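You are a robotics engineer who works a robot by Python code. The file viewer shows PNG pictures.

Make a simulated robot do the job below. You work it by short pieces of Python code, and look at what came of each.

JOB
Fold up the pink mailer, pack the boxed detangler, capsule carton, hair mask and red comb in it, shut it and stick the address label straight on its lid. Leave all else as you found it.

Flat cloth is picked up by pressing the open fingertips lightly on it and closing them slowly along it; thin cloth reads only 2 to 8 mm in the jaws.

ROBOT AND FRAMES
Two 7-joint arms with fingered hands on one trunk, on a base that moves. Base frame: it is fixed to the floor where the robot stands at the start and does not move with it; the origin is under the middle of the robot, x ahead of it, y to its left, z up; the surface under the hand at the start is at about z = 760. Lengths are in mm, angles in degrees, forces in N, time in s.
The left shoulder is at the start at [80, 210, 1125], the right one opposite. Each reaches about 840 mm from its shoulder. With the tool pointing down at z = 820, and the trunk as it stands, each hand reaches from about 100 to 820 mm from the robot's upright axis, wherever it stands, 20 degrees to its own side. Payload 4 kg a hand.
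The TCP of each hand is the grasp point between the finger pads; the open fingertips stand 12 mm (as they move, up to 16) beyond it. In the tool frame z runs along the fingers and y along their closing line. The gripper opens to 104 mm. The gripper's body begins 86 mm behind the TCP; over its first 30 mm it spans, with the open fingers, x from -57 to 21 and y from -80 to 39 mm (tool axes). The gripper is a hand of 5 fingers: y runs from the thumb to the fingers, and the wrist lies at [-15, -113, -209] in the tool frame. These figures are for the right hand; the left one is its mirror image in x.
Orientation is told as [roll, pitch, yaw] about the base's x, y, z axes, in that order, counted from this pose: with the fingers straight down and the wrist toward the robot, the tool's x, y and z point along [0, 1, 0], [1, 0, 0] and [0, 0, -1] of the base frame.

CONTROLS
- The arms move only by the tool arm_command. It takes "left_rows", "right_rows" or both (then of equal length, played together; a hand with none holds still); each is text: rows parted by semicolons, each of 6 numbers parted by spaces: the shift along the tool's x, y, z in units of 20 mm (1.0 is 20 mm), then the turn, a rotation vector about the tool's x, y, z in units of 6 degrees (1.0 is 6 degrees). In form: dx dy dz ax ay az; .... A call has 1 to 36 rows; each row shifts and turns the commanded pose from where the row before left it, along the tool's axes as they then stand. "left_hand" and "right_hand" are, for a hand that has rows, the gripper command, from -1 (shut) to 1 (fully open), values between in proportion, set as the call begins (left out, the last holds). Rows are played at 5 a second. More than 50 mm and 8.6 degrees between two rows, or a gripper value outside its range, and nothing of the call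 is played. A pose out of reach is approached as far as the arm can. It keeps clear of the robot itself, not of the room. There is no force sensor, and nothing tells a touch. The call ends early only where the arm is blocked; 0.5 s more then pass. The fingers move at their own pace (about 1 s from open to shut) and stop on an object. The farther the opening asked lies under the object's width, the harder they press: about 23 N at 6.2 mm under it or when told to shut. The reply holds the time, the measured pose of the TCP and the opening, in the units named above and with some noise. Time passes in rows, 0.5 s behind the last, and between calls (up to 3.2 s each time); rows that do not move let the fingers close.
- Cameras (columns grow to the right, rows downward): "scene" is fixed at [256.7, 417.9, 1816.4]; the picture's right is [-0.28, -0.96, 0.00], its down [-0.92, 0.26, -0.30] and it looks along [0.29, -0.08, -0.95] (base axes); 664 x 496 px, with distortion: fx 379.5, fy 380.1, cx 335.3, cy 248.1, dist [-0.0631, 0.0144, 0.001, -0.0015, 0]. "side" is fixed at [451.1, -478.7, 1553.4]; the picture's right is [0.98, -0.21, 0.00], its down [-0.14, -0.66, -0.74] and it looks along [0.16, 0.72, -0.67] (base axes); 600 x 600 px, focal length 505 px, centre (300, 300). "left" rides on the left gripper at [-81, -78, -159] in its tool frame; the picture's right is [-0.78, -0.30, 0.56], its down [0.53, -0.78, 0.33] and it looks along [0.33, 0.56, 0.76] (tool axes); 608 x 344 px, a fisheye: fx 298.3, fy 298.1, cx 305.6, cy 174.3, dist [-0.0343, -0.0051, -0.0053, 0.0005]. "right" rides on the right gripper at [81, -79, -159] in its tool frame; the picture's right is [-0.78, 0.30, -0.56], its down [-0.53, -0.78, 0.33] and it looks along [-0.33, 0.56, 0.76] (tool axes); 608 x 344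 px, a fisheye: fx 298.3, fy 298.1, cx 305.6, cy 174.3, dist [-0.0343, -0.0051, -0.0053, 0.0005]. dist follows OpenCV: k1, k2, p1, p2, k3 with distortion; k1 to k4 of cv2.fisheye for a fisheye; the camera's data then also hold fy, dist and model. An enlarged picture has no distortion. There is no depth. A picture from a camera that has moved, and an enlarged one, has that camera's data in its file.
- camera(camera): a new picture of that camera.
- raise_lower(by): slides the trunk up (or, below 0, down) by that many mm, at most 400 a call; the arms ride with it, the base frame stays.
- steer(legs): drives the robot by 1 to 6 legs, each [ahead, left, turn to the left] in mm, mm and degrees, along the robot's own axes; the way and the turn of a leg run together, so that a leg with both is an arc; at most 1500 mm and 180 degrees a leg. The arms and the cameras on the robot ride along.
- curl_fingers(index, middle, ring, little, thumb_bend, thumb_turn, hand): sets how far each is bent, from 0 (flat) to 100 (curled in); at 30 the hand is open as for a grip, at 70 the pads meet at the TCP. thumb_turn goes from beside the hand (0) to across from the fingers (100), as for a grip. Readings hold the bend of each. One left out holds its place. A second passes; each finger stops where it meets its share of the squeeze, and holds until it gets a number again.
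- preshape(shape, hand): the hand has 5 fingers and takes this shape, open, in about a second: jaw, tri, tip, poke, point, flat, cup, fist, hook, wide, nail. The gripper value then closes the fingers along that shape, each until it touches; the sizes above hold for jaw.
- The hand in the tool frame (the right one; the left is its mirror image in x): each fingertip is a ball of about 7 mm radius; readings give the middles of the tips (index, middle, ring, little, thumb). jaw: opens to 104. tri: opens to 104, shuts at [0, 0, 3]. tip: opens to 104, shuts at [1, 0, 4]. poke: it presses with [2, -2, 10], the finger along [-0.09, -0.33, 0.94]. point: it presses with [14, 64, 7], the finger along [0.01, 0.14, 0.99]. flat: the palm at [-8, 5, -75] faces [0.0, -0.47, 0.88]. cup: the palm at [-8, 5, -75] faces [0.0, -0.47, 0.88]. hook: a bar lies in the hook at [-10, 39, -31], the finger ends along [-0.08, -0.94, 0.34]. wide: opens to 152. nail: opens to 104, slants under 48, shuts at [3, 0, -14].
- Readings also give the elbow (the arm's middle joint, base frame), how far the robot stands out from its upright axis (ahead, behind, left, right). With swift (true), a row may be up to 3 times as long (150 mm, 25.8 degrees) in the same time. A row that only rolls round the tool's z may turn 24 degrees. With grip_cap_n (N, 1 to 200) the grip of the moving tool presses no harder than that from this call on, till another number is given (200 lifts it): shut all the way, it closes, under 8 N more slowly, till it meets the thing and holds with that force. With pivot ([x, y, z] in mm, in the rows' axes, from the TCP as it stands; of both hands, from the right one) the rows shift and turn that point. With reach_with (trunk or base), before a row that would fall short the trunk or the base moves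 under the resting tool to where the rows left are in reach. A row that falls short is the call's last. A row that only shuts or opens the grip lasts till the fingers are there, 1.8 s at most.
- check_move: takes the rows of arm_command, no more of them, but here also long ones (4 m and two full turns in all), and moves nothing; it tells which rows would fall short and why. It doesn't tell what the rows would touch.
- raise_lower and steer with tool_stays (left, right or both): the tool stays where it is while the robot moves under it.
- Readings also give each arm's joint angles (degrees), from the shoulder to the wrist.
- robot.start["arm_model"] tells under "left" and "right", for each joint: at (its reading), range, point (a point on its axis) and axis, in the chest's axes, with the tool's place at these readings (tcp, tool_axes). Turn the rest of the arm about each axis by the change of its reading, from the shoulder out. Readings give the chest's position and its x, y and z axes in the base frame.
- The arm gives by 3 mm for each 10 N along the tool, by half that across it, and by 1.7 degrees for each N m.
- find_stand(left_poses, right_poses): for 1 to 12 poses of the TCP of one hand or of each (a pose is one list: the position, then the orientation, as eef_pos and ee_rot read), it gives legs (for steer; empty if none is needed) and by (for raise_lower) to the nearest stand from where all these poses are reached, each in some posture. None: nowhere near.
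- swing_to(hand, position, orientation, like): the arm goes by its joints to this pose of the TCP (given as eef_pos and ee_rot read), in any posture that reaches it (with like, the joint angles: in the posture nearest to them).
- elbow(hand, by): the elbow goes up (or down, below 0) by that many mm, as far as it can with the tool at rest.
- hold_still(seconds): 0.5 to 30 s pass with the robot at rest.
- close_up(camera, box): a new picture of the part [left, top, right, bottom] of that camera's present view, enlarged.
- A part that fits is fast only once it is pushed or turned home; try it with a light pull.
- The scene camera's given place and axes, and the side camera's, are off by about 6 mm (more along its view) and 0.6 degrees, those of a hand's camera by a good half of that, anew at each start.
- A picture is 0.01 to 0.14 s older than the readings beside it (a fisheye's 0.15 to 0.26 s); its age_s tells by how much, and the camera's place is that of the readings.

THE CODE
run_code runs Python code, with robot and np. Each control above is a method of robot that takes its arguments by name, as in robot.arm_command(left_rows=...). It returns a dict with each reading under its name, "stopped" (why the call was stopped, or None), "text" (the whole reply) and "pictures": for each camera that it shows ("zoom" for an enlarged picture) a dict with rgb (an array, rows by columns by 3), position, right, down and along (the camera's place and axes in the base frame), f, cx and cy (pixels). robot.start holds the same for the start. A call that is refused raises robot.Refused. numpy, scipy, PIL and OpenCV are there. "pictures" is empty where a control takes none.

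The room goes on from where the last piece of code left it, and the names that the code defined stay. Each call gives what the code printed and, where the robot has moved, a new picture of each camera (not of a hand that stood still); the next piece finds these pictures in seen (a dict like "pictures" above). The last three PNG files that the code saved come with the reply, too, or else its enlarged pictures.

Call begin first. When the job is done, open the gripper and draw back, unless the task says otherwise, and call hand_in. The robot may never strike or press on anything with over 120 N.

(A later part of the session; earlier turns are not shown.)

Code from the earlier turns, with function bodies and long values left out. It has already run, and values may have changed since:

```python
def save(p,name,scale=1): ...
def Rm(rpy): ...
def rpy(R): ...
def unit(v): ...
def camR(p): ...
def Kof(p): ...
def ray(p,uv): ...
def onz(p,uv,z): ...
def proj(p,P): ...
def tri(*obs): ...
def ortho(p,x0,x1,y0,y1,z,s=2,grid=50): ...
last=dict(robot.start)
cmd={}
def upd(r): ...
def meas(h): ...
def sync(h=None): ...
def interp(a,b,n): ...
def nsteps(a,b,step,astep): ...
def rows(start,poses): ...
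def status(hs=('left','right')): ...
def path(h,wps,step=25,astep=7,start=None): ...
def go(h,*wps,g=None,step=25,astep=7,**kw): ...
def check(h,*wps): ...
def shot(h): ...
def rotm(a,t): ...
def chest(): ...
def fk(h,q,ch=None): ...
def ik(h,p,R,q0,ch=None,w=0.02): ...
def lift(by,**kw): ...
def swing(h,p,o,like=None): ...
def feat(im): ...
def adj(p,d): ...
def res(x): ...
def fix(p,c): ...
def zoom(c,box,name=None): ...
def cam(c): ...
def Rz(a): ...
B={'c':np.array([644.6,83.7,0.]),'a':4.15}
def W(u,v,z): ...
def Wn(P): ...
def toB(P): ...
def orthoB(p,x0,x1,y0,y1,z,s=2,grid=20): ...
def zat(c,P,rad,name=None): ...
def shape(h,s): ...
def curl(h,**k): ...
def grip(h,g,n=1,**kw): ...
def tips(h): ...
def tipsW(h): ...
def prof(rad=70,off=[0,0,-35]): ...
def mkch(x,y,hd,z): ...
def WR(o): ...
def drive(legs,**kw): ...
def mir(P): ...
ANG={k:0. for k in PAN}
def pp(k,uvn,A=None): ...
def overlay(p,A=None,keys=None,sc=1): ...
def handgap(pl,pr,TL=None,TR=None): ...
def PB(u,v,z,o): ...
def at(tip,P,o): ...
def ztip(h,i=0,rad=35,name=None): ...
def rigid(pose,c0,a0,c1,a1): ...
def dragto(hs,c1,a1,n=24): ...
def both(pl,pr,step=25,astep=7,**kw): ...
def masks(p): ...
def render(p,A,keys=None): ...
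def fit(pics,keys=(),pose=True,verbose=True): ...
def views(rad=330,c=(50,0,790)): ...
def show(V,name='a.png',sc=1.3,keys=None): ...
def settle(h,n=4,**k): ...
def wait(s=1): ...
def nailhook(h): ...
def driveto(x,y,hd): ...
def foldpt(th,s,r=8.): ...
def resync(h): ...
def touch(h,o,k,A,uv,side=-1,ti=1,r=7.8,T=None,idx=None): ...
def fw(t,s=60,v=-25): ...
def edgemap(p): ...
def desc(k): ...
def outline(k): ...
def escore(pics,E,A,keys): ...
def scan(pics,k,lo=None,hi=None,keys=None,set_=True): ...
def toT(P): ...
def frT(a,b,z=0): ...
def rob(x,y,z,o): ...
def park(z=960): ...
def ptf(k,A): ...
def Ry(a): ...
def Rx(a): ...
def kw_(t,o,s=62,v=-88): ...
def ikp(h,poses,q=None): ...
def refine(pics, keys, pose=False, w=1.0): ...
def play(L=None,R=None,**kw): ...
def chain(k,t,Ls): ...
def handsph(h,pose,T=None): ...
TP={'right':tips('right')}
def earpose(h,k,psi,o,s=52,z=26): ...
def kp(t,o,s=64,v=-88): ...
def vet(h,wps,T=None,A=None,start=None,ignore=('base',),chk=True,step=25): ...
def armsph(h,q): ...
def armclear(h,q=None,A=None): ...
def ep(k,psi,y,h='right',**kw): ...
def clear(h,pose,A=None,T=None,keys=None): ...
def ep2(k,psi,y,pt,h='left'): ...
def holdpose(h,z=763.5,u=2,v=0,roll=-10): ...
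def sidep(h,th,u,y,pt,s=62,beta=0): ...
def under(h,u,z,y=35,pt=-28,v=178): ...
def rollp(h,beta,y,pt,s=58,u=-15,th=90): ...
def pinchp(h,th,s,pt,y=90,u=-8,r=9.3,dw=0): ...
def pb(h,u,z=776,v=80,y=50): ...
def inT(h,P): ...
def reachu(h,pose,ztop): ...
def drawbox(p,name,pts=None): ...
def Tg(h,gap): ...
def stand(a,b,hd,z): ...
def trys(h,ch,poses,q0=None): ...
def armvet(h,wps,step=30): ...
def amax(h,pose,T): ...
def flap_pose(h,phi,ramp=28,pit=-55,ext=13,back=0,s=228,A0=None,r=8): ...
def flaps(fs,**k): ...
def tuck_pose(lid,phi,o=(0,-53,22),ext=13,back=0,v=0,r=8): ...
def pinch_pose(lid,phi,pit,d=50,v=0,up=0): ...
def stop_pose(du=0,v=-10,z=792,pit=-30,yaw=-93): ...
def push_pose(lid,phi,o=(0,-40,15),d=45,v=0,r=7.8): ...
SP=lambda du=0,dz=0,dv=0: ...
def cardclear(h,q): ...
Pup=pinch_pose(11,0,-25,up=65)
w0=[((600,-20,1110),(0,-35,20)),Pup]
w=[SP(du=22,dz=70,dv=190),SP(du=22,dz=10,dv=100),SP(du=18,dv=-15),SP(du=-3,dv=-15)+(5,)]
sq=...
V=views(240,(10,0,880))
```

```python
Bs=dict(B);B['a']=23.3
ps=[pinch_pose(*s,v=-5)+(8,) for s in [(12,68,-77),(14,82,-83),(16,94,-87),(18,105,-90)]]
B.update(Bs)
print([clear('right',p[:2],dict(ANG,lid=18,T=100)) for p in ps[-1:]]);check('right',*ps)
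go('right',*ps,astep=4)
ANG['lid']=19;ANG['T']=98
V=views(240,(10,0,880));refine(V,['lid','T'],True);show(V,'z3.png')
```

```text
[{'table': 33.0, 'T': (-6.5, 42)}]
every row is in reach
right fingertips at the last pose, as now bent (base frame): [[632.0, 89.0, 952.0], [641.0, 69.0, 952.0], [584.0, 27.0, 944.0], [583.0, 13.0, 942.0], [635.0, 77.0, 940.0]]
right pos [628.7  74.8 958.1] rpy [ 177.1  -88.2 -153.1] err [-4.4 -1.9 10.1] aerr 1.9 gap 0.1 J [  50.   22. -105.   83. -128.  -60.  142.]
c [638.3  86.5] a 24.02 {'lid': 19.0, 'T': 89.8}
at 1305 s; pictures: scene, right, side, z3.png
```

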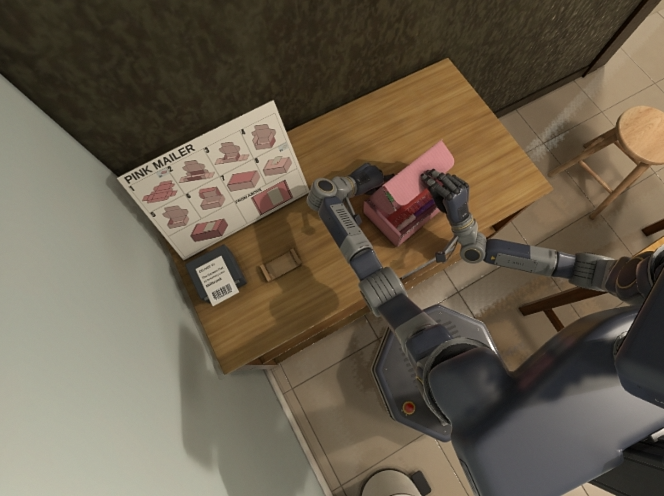

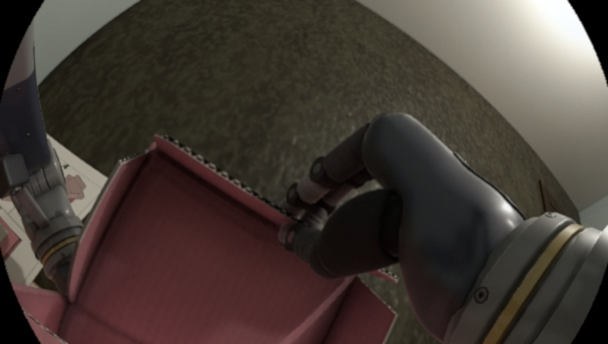

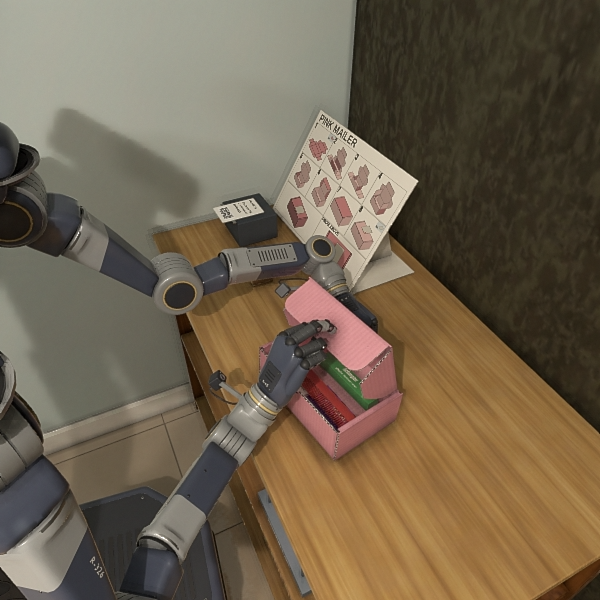

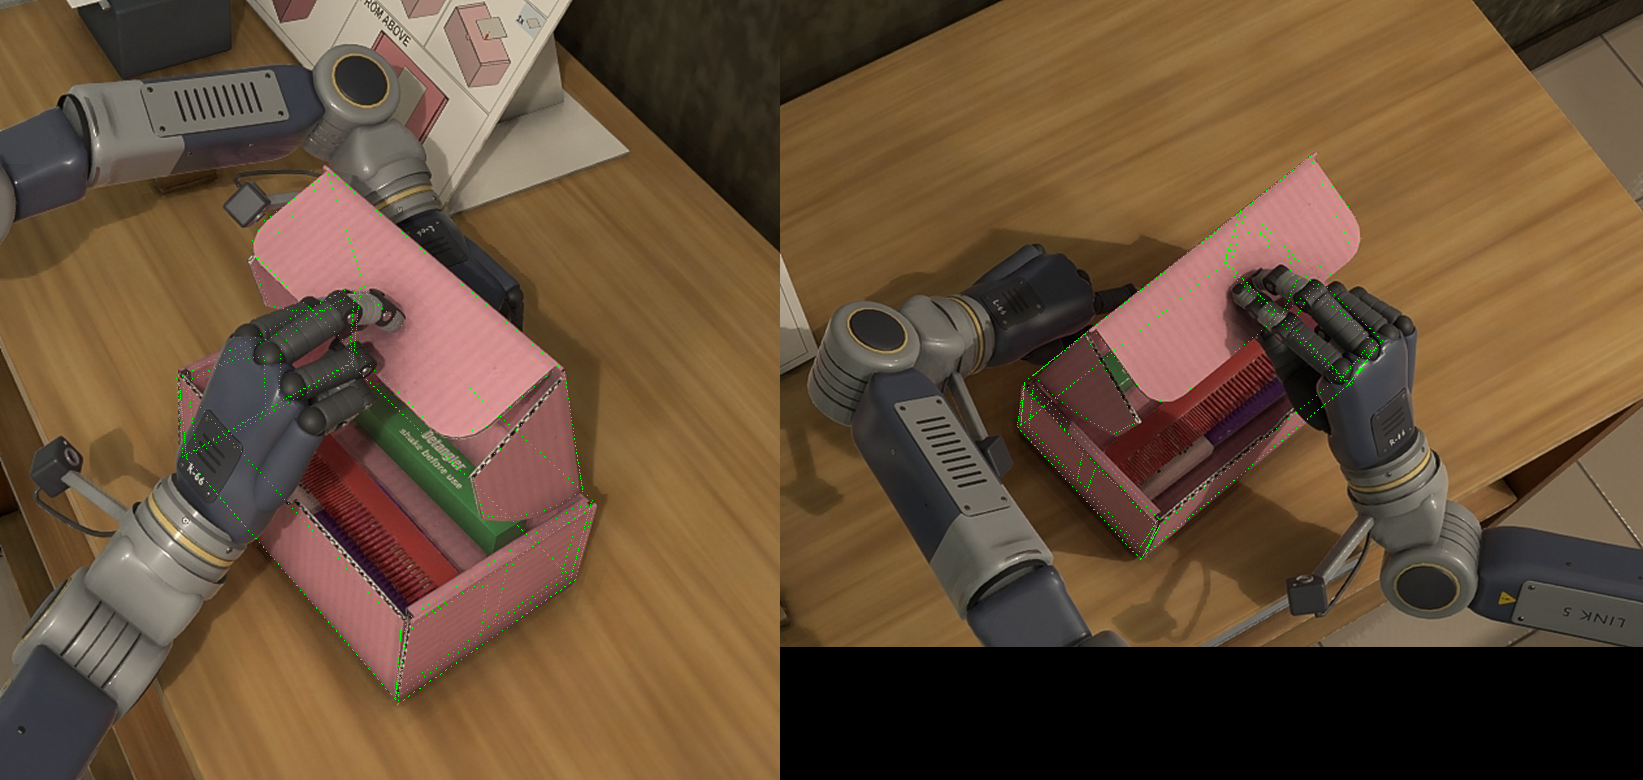

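```python
wait(12)
p0,R0_=cmd['right']
play(R=[(p0+[0,0,8],R0_),(p0+[0,0,16],R0_),(p0+[0,0,22],R0_),(p0+[0,0,25],R0_)],rg=0.2)
Rn=Rz(B['a'])@Rm((0,-70,8))
w=[(p0+R0_@[0,32,-30],R0_,10),(W(-75,-25,1005),Rn)]
check('right',*w)
go('right',*w)
ANG['lid']=14;ANG['T']=65
V=views(240,(10,0,880));refine(V,['lid','T'],True);show(V,'z3.png')
```

```text
right pos [634.3  73.2 975. ] rpy [ 164.3  -89.9 -140.7] err [ 1.2 -3.5  2. ] aerr 0.3 gap 54.3 J [  53.   22. -105.   88. -127.  -54.  138.]
every row is in reach
right fingertips at the last pose, as now bent (base frame): [[591.0, 47.0, 1040.0], [599.0, 33.0, 1039.0], [546.0, -20.0, 1019.0], [547.0, -34.0, 1020.0], [572.0, 26.0, 967.0]]
right pos [ 581.6   31.7 1006. ] rpy [  0.3 -69.8  32.4] err [ 1.6 -1.4  1. ] aerr 0.7 gap 61.8 J [  86.   35. -129.  121.  -88.  -26.  109.]
c [636.   84.3] a 24.48 {'lid': 11.3, 'T': 73.6}
at 1321 s; pictures: scene, right, side, z3.png
```

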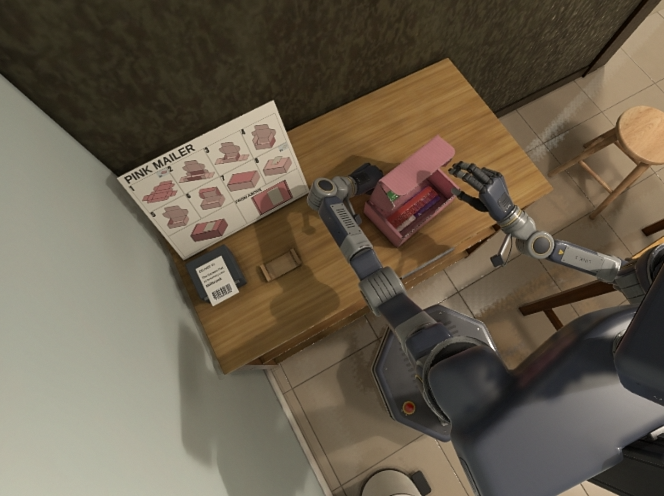

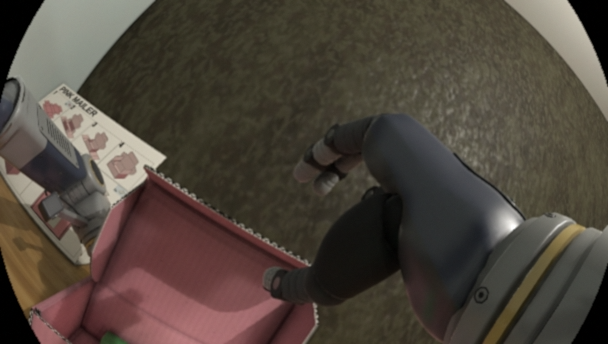

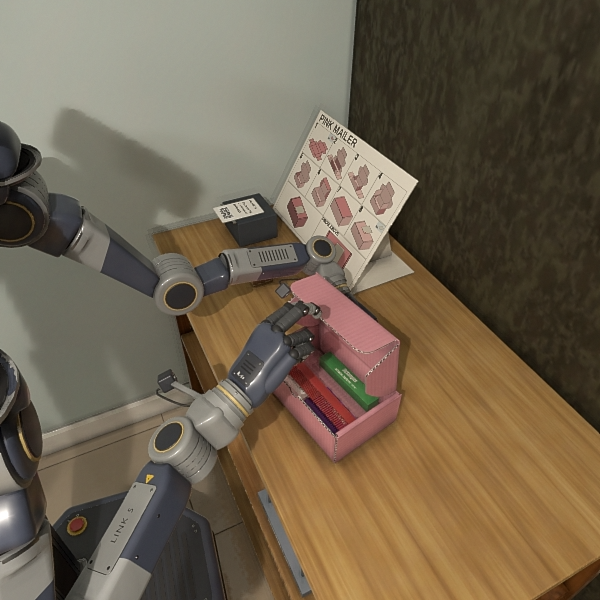

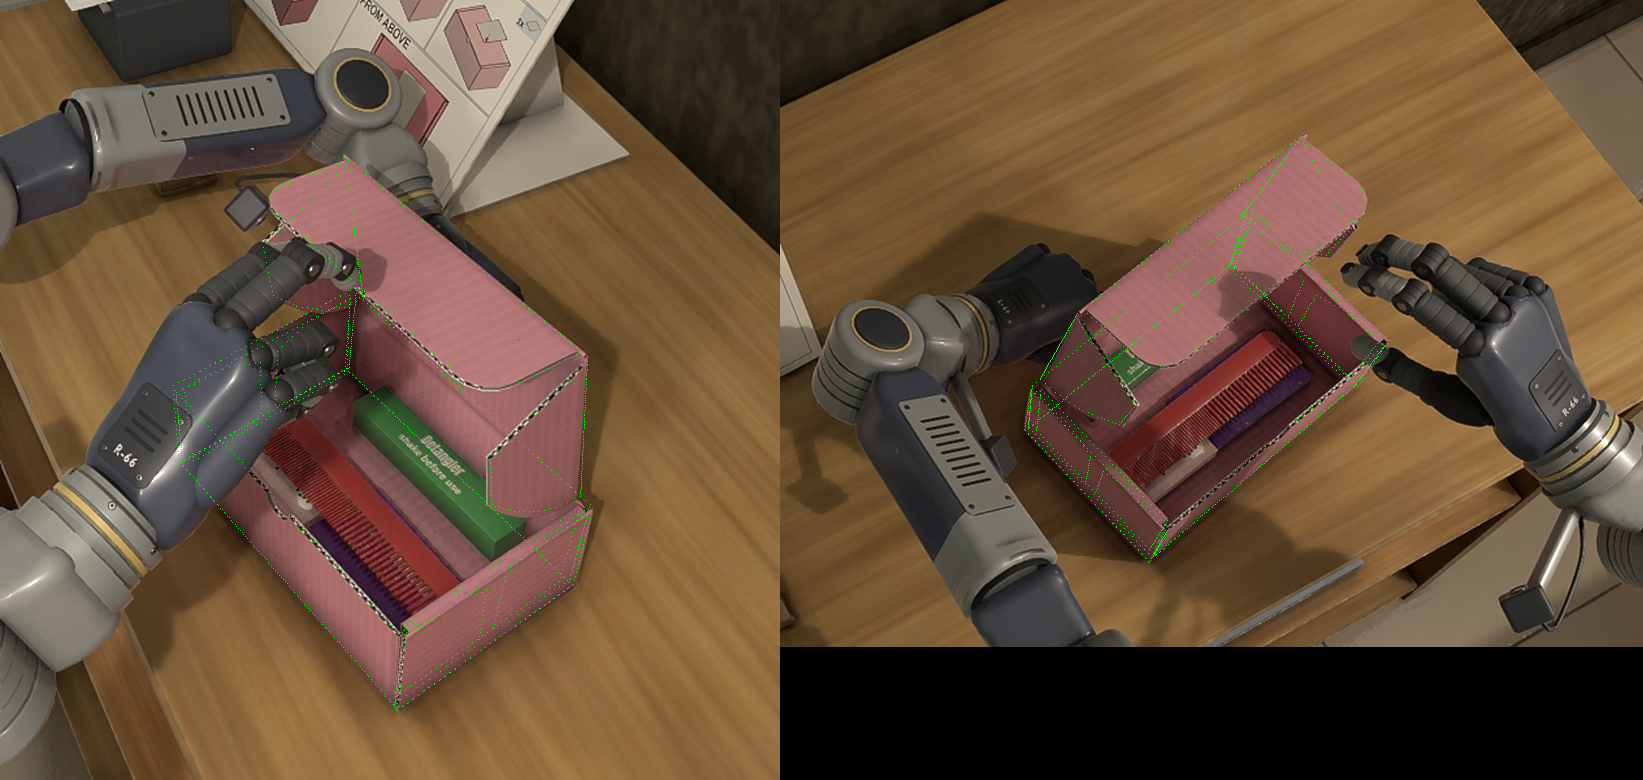

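```python
go('right',(W(-85,-30,1020),Rz(B['a'])@Rm((0,-50,10))))
shape('right','point');settle('right') if False else None
print(tips('right'))
def pseq(l,f,t,v=-3,r=7.8): return push_pose(l,f,o=(0,-25-20*t,10),d=49-8*t,v=v,r=r)
SQ=[(11.3,73.6,0),(17,78,.12),(23,82,.24),(29,86,.36),(35,89,.46),(41,93,.58),(47,97,.7),(53,101,.82)]
SQ2=[(57,104,.9),(61,106,.96),(64,106,1),(67,105,1),(70,103,1)]
w=[(pseq(*SQ[0],r=45)),pseq(*SQ[0],r=10)]
vet('right',w)
for s in SQ[::2]+SQ2[::2]:print(s,clear('right',pseq(*s),dict(ANG,lid=s[0],T=s[1]),T=TP['right']))
check('right',*w,*[pseq(*s) for s in SQ+SQ2]);ikp('right',w+[pseq(*s) for s in SQ[::2]+SQ2[::2]])
```

```text
right pos [ 571.1   19.4 1022.7] rpy [  0.2 -49.9  34.6] err [ 0.  -2.4  2.7] aerr 0.3 gap 61.8 J [  66.   58. -108.  135.  -20.  -44.   72.]
[[ 14.2  67.   -1. ]
 [ -9.8  -9.  -51.5]
 [-23.9 -11.  -57.8]
 [-36.4  -9.6 -62.8]
 [ 18.8  34.2 -27.7]]
right 6 rows {'table': (228.4, 5, None), 'T': (5.2, 5, 33)} hands 151
every row is in reach
(11.3, 73.6, 0) {'table': 224.0, 'T': (-0.0, 33)}
(23, 82, 0.24) {'table': 198.1, 'T': (0.0, 33)}
(35, 89, 0.46) {'table': 165.9, 'T': (0.0, 33)}
(47, 97, 0.7) {'table': 129.1, 'T': (-0.0, 33)}
(57, 104, 0.9) {'table': 98.1, 'T': (0.0, 33)}
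(64, 106, 1) {'table': 77.1, 'T': (-0.0, 33)}
(70, 103, 1) {'table': 63.1, 'F': (8.1, 33), 'T': (0.0, 33)}
every row is in reach
right fingertips at the last pose, as now bent (base frame): [[578.0, 53.0, 857.0], [519.0, -17.0, 840.0], [522.0, -33.0, 842.0], [527.0, -45.0, 846.0], [542.0, 33.0, 852.0]]
   [ 42.  83. -89. 121.  31. -58.  64.] 0.0
   [ 44.  77. -95. 121.  23. -56.  65.] 0.0
   [ 44.  77. -96. 121.  22. -56.  65.] 0.0
   [  52.   66. -106.  125.    3.  -53.   68.] 0.0
   [  61.   57. -118.  125.  -16.  -47.   72.] 0.0
   [  73.   50. -130.  121.  -38.  -38.   81.] 0.0
   [  80.   45. -138.  114.  -59.  -33.   94.] 0.0
   [  81.   44. -141.  110.  -72.  -33.  105.] 0.0
   [  82.   43. -143.  108.  -77.  -33.  110.] 0.0
at 1324 s; pictures: scene, right, left, side
```

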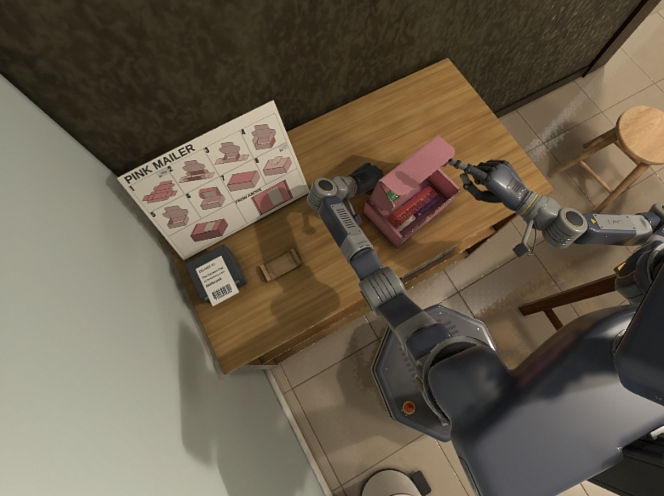

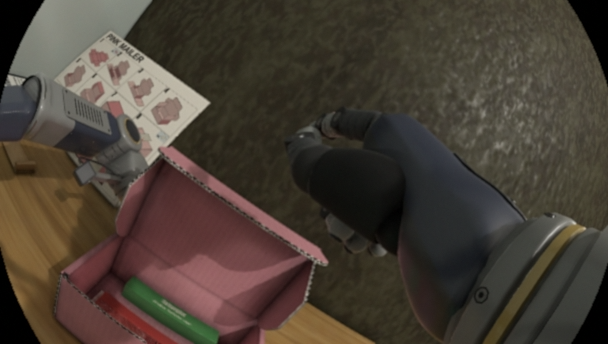

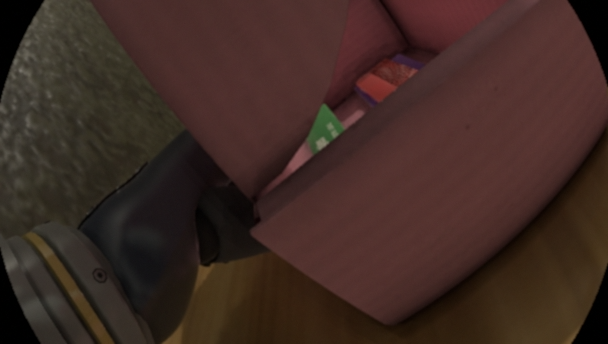

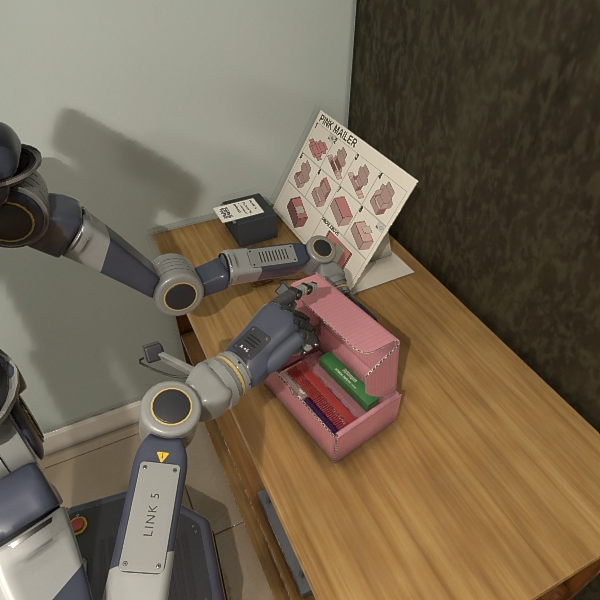

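```python
go('right',w[0])
print(last['right_elbow'])
r=upd(robot.elbow(hand='right',by=-70));print(r['stopped'],last['right_elbow']);status(['right'])
print(tips('right'))
check('right',w[1],*[pseq(*s) for s in SQ+SQ2]);ikp('right',[w[1]]+[pseq(*s) for s in SQ[::2]+SQ2[::2]])
```

```text
right pos [ 610.2   42.7 1002. ] rpy [  0.2 -24.7  34.7] err [ 0.2 -0.4  0.9] aerr 0.5 gap 0.0 J [ 44.  84. -90. 122.  32. -56.  64.]
[444.0, -380.2, 1124.2]
None [435.5, -365.6, 1061.1]
right pos [ 610.4   42.7 1002.5] rpy [  0.2 -24.8  34.7] err [ 0.4 -0.4  1.4] aerr 0.4 gap 0.0 J [ 43.  72. -83. 122.  31. -63.  52.]
[[ 13.2  61.9   0.5]
 [-10.3  -6.7 -57.9]
 [-24.8  -8.6 -62.7]
 [-37.3  -9.9 -66.8]
 [ 18.1  29.3 -27.6]]
every row is in reach
right fingertips at the last pose, as now bent (base frame): [[577.0, 52.0, 854.0], [516.0, -19.0, 845.0], [521.0, -34.0, 847.0], [524.0, -46.0, 849.0], [540.0, 31.0, 849.0]]
   [ 45.  66. -89. 121.  23. -60.  53.] 0.0
   [ 45.  66. -90. 121.  22. -59.  53.] 0.0
   [  55.   56. -102.  125.    6.  -53.   55.] 0.0
   [  67.   49. -116.  125.  -12.  -44.   59.] 0.0
   [  82.   42. -131.  121.  -33.  -32.   67.] 0.0
   [  97.   36. -141.  114.  -53.  -20.   77.] 0.0
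   [  99.   35. -145.  110.  -74.  -19.   96.] 0.0
   [  93.   38. -145.  107.  -81.  -24.  107.] 0.0
at 1326 s; pictures: scene, right, side
```

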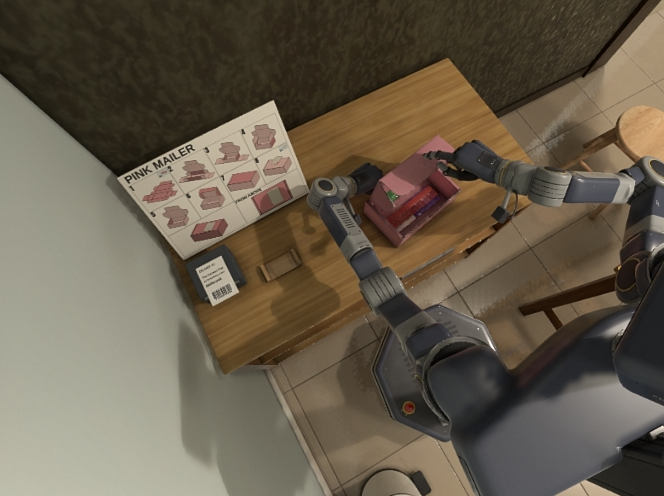

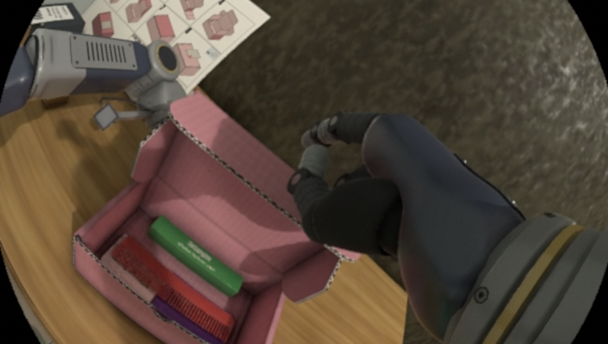

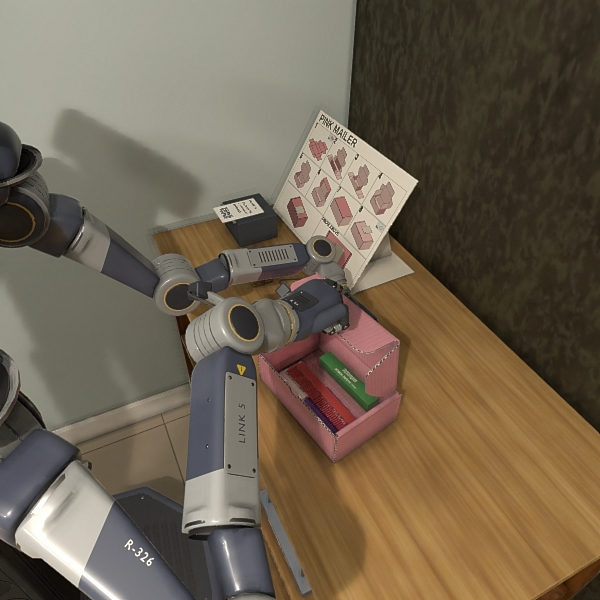

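```python
r=upd(robot.elbow(hand='right',by=-140));print(r['stopped'],last['right_elbow']);status(['right'])
check('right',w[1],*[pseq(*s) for s in SQ+SQ2]);ikp('right',[w[1]]+[pseq(*s) for s in SQ[::2]+SQ2[::2]])
```

```text
None [385.3, -267.1, 921.3]
right pos [ 610.1   42.9 1002.2] rpy [  0.2 -24.7  34.7] err [ 0.1 -0.2  1.1] aerr 0.5 gap 0.0 J [ 29.  40. -55. 122.  23. -78.  21.]
every row is in reach
right fingertips at the last pose, as now bent (base frame): [[577.0, 52.0, 854.0], [516.0, -19.0, 845.0], [521.0, -34.0, 847.0], [524.0, -46.0, 849.0], [540.0, 31.0, 849.0]]
   [ 33.  32. -61. 121.  17. -72.  17.] 0.0
   [ 33.  31. -61. 121.  17. -72.  17.] 0.0
   [ 43.   7. -63. 125.  12. -61.  -3.] 0.0
   [ 37. -15. -46. 125.  20. -50. -31.] 0.0
   [ 29. -24. -33. 120.  39. -38. -53.] 0.0
   [ 24. -26. -26. 114.  60. -31. -74.] 0.0
   [ 23. -27. -23. 109.  73. -30. -88.] 0.0
   [ 23. -28. -22. 107.  79. -30. -94.] 0.0
at 1327 s; pictures: scene, side
```

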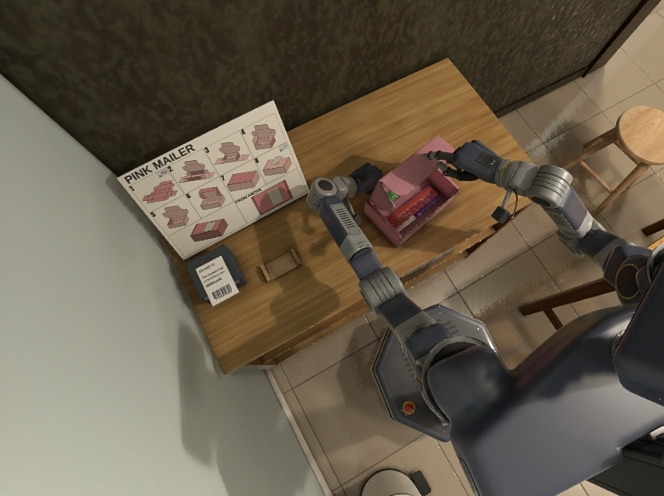

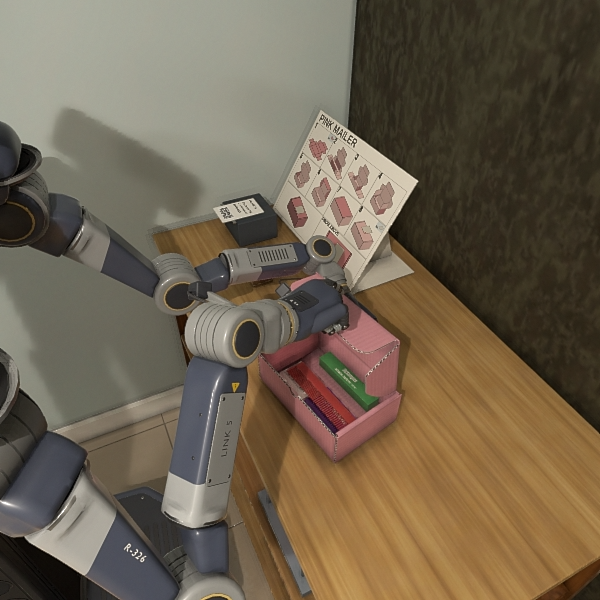

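```python
go('right',w[1]+(12,),*[pseq(*s)+(10,) for s in SQ])
ANG['lid']=52;ANG['T']=98
V=views(200,(0,0,850));refine(V,['lid','T'],True);show(V,'z3.png')
R_,t_=ptf('T',ANG);print('tuck tip',pp('T',(362,0)).round(1),'finger on tuck',((toB(tipsW('right')[0])-t_)@R_).round(1))
z=zat('right',W(-65,0,850),90,'z1.png')
```

```text
right pos [552.9  18.3 852.6] rpy [ -0.1 -41.5  34.8] err [-0.2 -0.8  0.2] aerr 0.3 gap 95.9 J [ 28. -27. -28. 117.  53. -35. -67.]
c [637.5  84.3] a 23.90 {'lid': 88.9, 'T': 119.0}
tuck tip [-32.9   0.  782.3] finger on tuck [250.1  -5.2  22.7]
at 1332 s; pictures: scene, right, side, z3.png, z1.png
```

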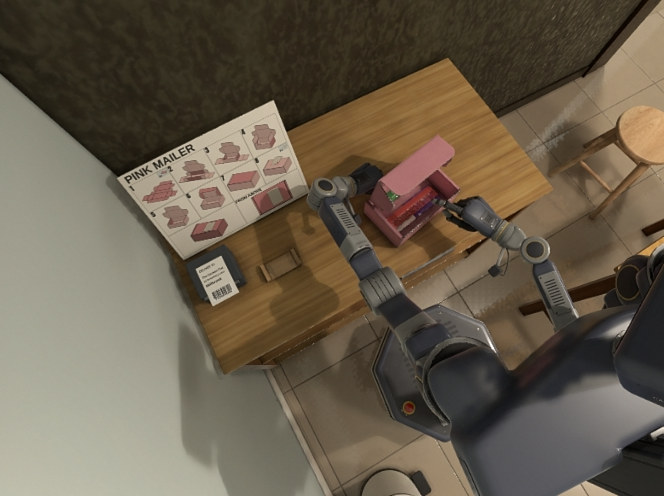

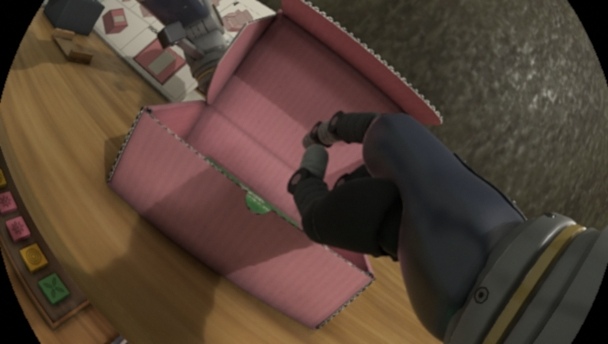

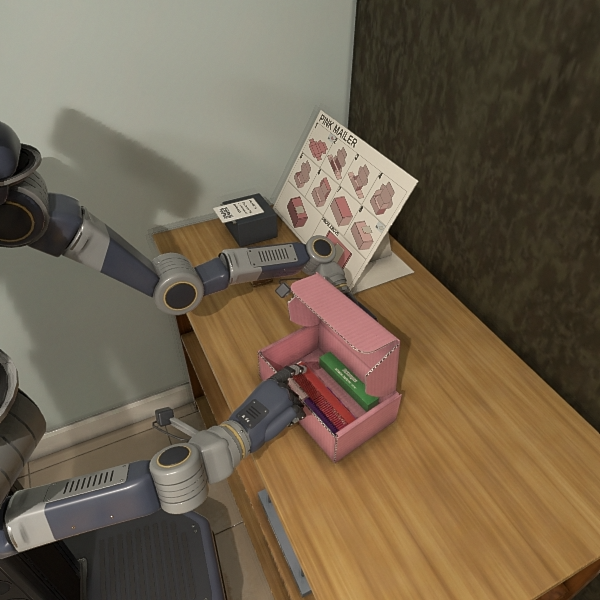

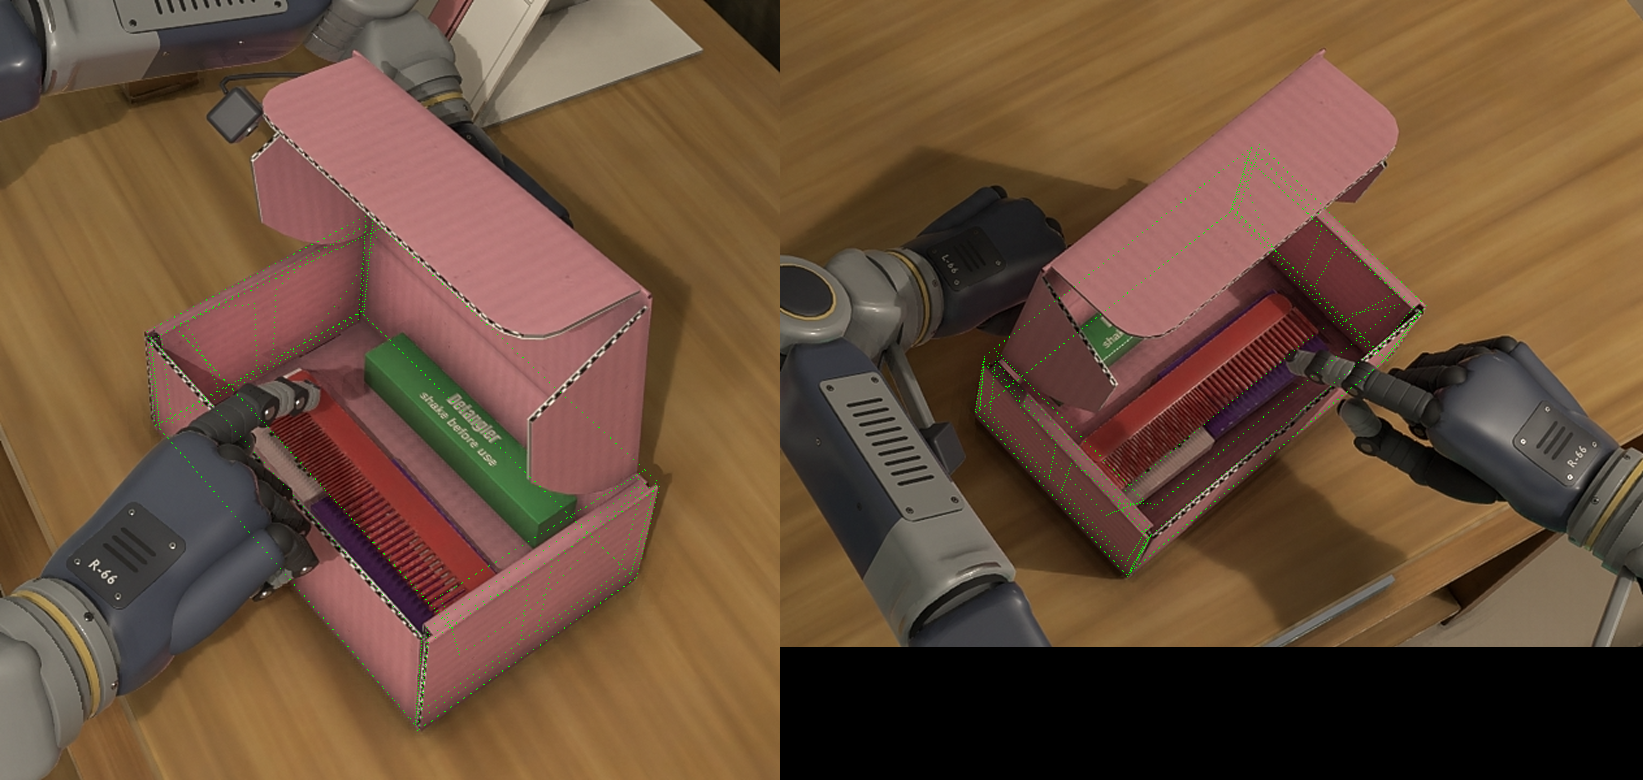

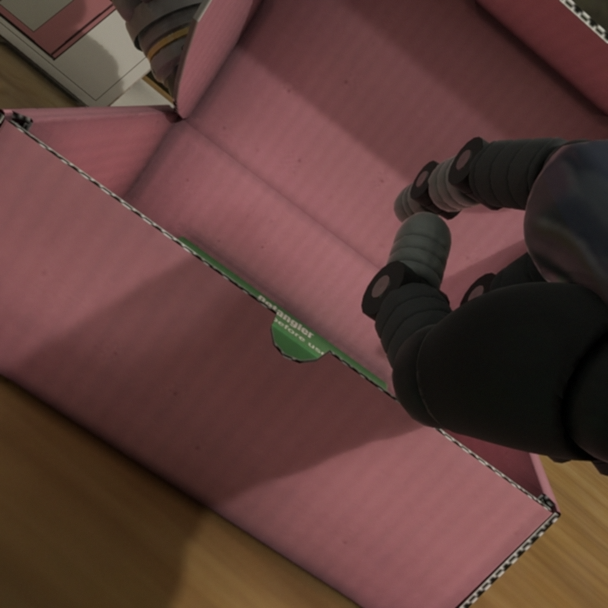

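```python
ANG['lid']=11.3;ANG['T']=75
p0,R0_=cmd['right']
w=[(p0+Rz(B['a'])@[-25,-10,40],R0_),(W(-85,-20,1030),WR((0,-25,5)))]
vet('right',w);go('right',*w)
V=views(240,(10,0,880));refine(V,['lid','T','WL','WR'],True);show(V,'z3.png')
shape('right','jaw');settle('right',index=46,middle=46,ring=46,little=40,thumb_bend=30)
print(tips('right'))
```

```text
right 8 rows {'table': (130.5, 0, None)} hands 163
every row is in reach
right pos [ 571.7   27.8 1029.4] rpy [  0.1 -25.2  29. ] err [ 3.8 -3.8 -0.6] aerr 0.3 gap 95.9 J [ 18.  38. -46. 131.  14. -94.  24.]
c [636.4  84.8] a 24.19 {'lid': 11.3, 'T': 75.3, 'WL': 93.0, 'WR': 94.5}
[[  5.1  37.4   3.5]
 [-11.8  38.1   3.8]
 [-27.9  38.3   0.4]
 [-42.4  48.3 -13.9]
 [ -0.6 -59.5   1.5]]
at 1338 s; pictures: scene, right, side, z3.png
```

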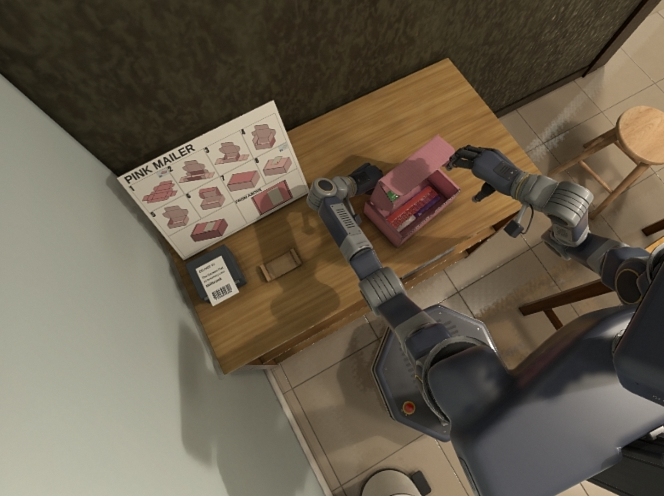

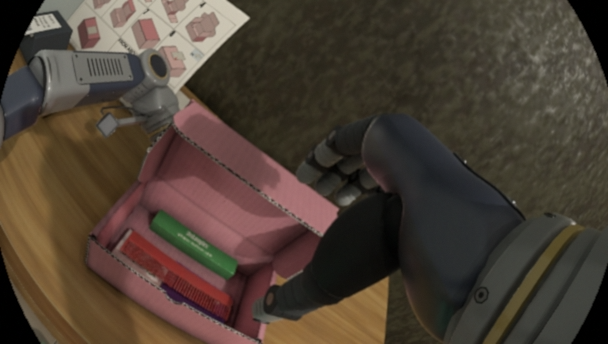

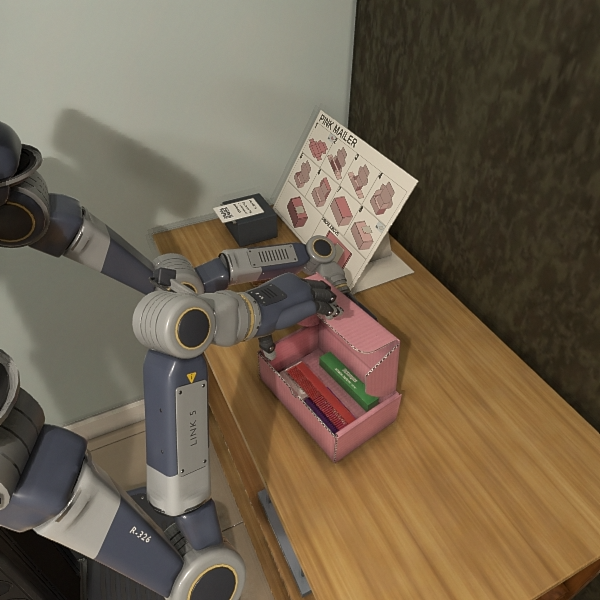

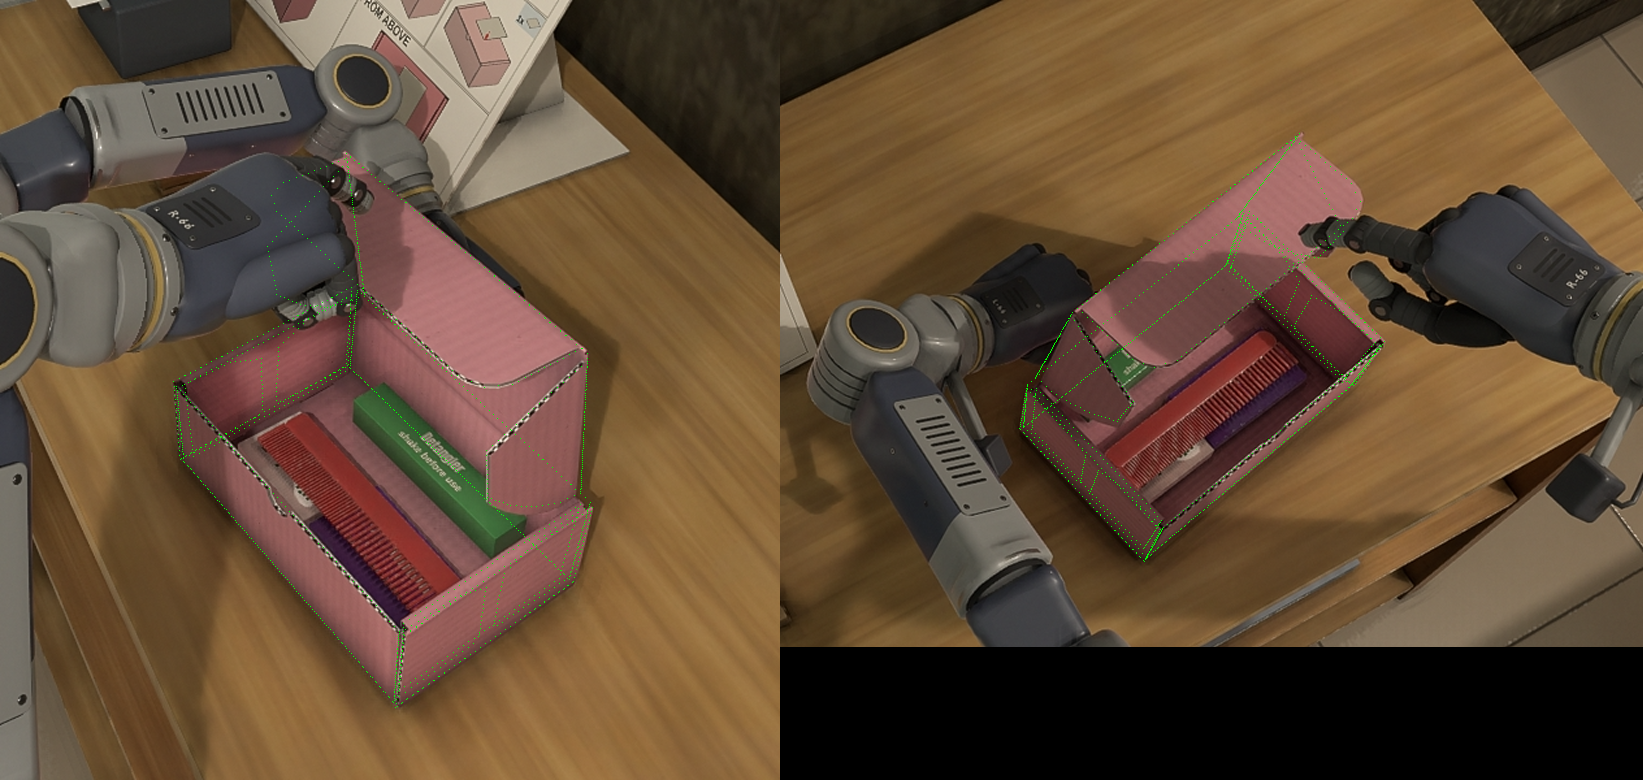

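```python
TL=tips('right').copy()
def Lpose(lid,pit,e=27,back=0,v=0,up=0):
    A=dict(ANG,lid=lid);X=pp('lid',(290-e,v,-7.8-back),A)+[0,0,up]
    return at((0,38,3.7),X,(0,pit,0))
def thumbon(P,A,y=-59):
    R,t=ptf('T',A);return ((toB(P[0]+P[1]@[0,y,3])-t)@R-[290,0,0]).round(1)
LS=[(11.3,-2),(20,-5),(30,-8),(40,-11),(48,-13),(55,-15)]
w=[(W(-20,0,1050),WR((0,-10,0))),Lpose(11.3,-2,back=6,up=60),Lpose(11.3,-2,back=6)]
vet('right',w)
for l,p_ in LS:
    A=dict(ANG,lid=l);P=Lpose(l,p_);print(l,clear('right',P,A),thumbon(P,A),round(handgap(cmd['left'],P)))
for l,p_,f in[(55,-15,100),(57,-22,104),(62,-28,105),(70,-36,103)]:
    A=dict(ANG,lid=l,T=f);P=Lpose(l,p_);T2=TL.copy();T2[4]=[0,-17,3]
    print(l,f,[thumbon(P,A,y) for y in(-22,-17,-12)],pp('T',(362,0),A).round(),clear('right',P,A,T=T2))
check('right',*w,*[Lpose(*s) for s in LS+[(62,-28),(70,-36)]]);ikp('right',w+[Lpose(*s) for s in LS+[(62,-28),(70,-36)]])
```

```text
right 9 rows {'table': (182.8, 8, None), 'T': (-3.7, 8, 66), 'lid': (5.4, 8, 33)} hands 87
every row is in reach
11.3 {'table': 181.9, 'lid': (-0.6, 33), 'T': (0.6, 66)} [81.8  0.  37. ] 88
20 {'table': 174.1, 'lid': (-0.5, 33), 'T': (2.5, 67)} [82.6 -0.  27.3] 92
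30 {'table': 162.8, 'lid': (-0.5, 33), 'T': (0.4, 67)} [82.2  0.  15.5] 96
40 {'table': 148.3, 'lid': (-0.4, 33), 'T': (0.1, 69)} [80.5 -0.   3.8] 100
48 {'table': 135.4, 'lid': (-0.4, 33), 'T': (0.8, 69)} [77.8  0.  -6. ] 103
55 {'table': 122.3, 'lid': (-0.4, 33), 'T': (6.9, 69)} [ 74.8  -0.  -13.9] 106
55 100 [array([ 37.1,  -0. , -16.7]), array([ 33.8,  -0. , -13. ]), array([30.4, -0. , -9.3])] [-68.   0. 860.] {'table': 131.9, 'lid': (-0.4, 33), 'T': (4.2, 69)}
57 104 [array([ 39.9,   0. , -15.8]), array([ 36.4,   0. , -12.2]), array([33. ,  0. , -8.6])] [-64.   0. 853.] {'table': 122.5, 'lid': (-0.4, 33), 'T': (3.4, 69)}
62 105 [array([ 40.4,  -0. , -15.8]), array([ 36.9,   0. , -12.2]), array([33.5,  0. , -8.6])] [-64.   0. 840.] {'table': 109.3, 'lid': (-0.4, 33), 'T': (3.4, 69)}
70 103 [array([ 40.9,   0. , -14.4]), array([ 37.3,  -0. , -10.9]), array([33.7, -0. , -7.4])] [-65.   0. 821.] {'table': 89.2, 'F': (10.4, 69), 'lid': (-0.4, 33), 'T': (2.1, 69)}
every row is in reach
right fingertips at the last pose, as now bent (base frame): [[611.0, 79.0, 889.0], [619.0, 64.0, 890.0], [624.0, 47.0, 893.0], [629.0, 33.0, 910.0], [540.0, 40.0, 834.0]]
   [   2.   60.  -38.  105.   21. -106.   32.] 0.0
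   [ -2.  63. -38.  86.  24. -99.  28.] 0.0
   [  0.  54. -41.  88.  20. -92.  28.] 0.0
   [  1.  54. -41.  89.  20. -93.  28.] 0.0
   [  3.  49. -43.  96.  17. -93.  29.] 0.0
   [  6.  44. -46. 102.  13. -91.  30.] 0.0
   [  9.  38. -49. 108.   8. -88.  29.] 0.0
   [ 11.  32. -51. 111.   4. -86.  29.] 0.0
   [ 14.  27. -54. 114.  -0. -82.  27.] 0.0
   [ 19.   3. -52. 117. -15. -56.  17.] 0.0
   [ 18. -11. -45. 115. -19. -34.  11.] 0.0
at 1338 s; pictures: scene, side
```

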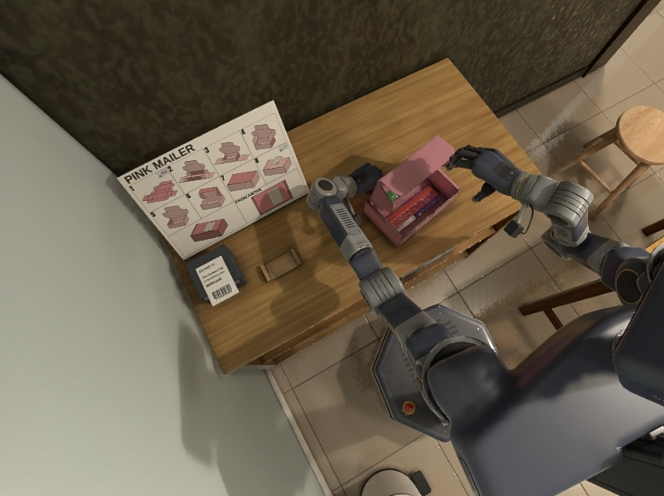

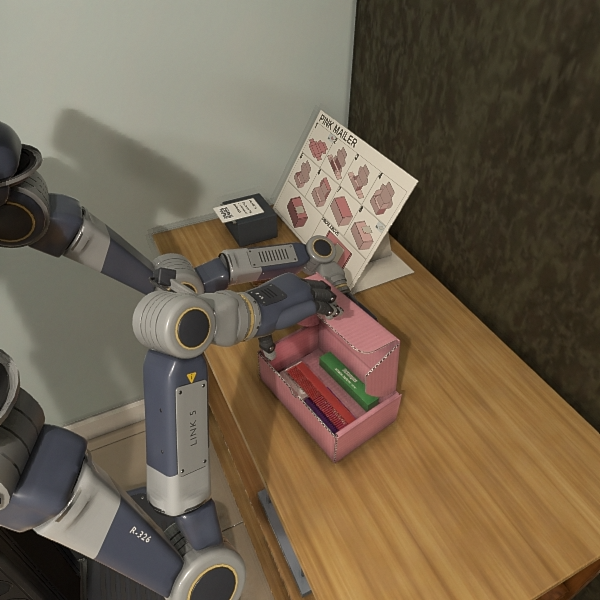

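```python
settle('right',thumb_bend=14);print(tips('right'))
vet('right',w)
for l,p_ in LS[::2]:
    print(l,clear('right',Lpose(l,p_),dict(ANG,lid=l)))
go('right',*w[:2]);go('right',w[2]+(12,))
LS=[(11.3,-2),(20,-5),(30,-9),(40,-13),(48,-17),(55,-20)]
go('right',*[Lpose(*s)+(7,) for s in LS[:3]])
ANG['lid']=29
V=views(220,(0,0,860));refine(V,['lid','T'],True);show(V,'z2.png')
if abs(ANG['lid']-29)<6:
    go('right',*[Lpose(*s)+(7,) for s in LS[3:]])
    ANG['lid']=54
    V=views(220,(0,0,850));refine(V,['lid','T'],True);show(V,'z3.png')
    z=zat('right',W(-65,0,860),110,'z1.png')
```

```text
[[  5.1  37.4   3.5]
 [-11.8  38.1   3.8]
 [-27.9  38.3   0.4]
 [-42.4  48.3 -13.9]
 [ -1.6 -71.9  -3.6]]
right 9 rows {'table': (184.9, 8, None), 'lid': (5.4, 8, 33), 'T': (4.5, 8, 66)} hands 87
every row is in reach
11.3 {'table': 184.0, 'lid': (-0.6, 33), 'T': (7.4, 58)}
30 {'table': 166.1, 'lid': (-0.5, 33), 'T': (11.5, 67)}
48 {'table': 137.6, 'lid': (-0.4, 33)}
right pos [ 667.1   97.3 1017.7] rpy [ 0.1 -2.1 24.5] err [-0.9 -1.7  3.3] aerr 0.3 gap 95.5 J [  -1.   63.  -37.   88.   24. -100.   28.]
right pos [669.   98.7 955.2] rpy [ 0.2 -2.  24.4] err [ 1.  -0.3  0.8] aerr 0.3 gap 95.4 J [  1.  55. -42.  88.  21. -93.  28.]
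right pos [630.2  82.6 942.4] rpy [ 0.  -8.9 24.3] err [0.2 0.7 2.5] aerr 0.1 gap 96.9 J [  6.  43. -46. 104.  12. -91.  30.]
c [622.9  78.8] a 24.19 {'lid': 20.7, 'T': 74.6}
at 1345 s; pictures: scene, right, side, z2.png
```

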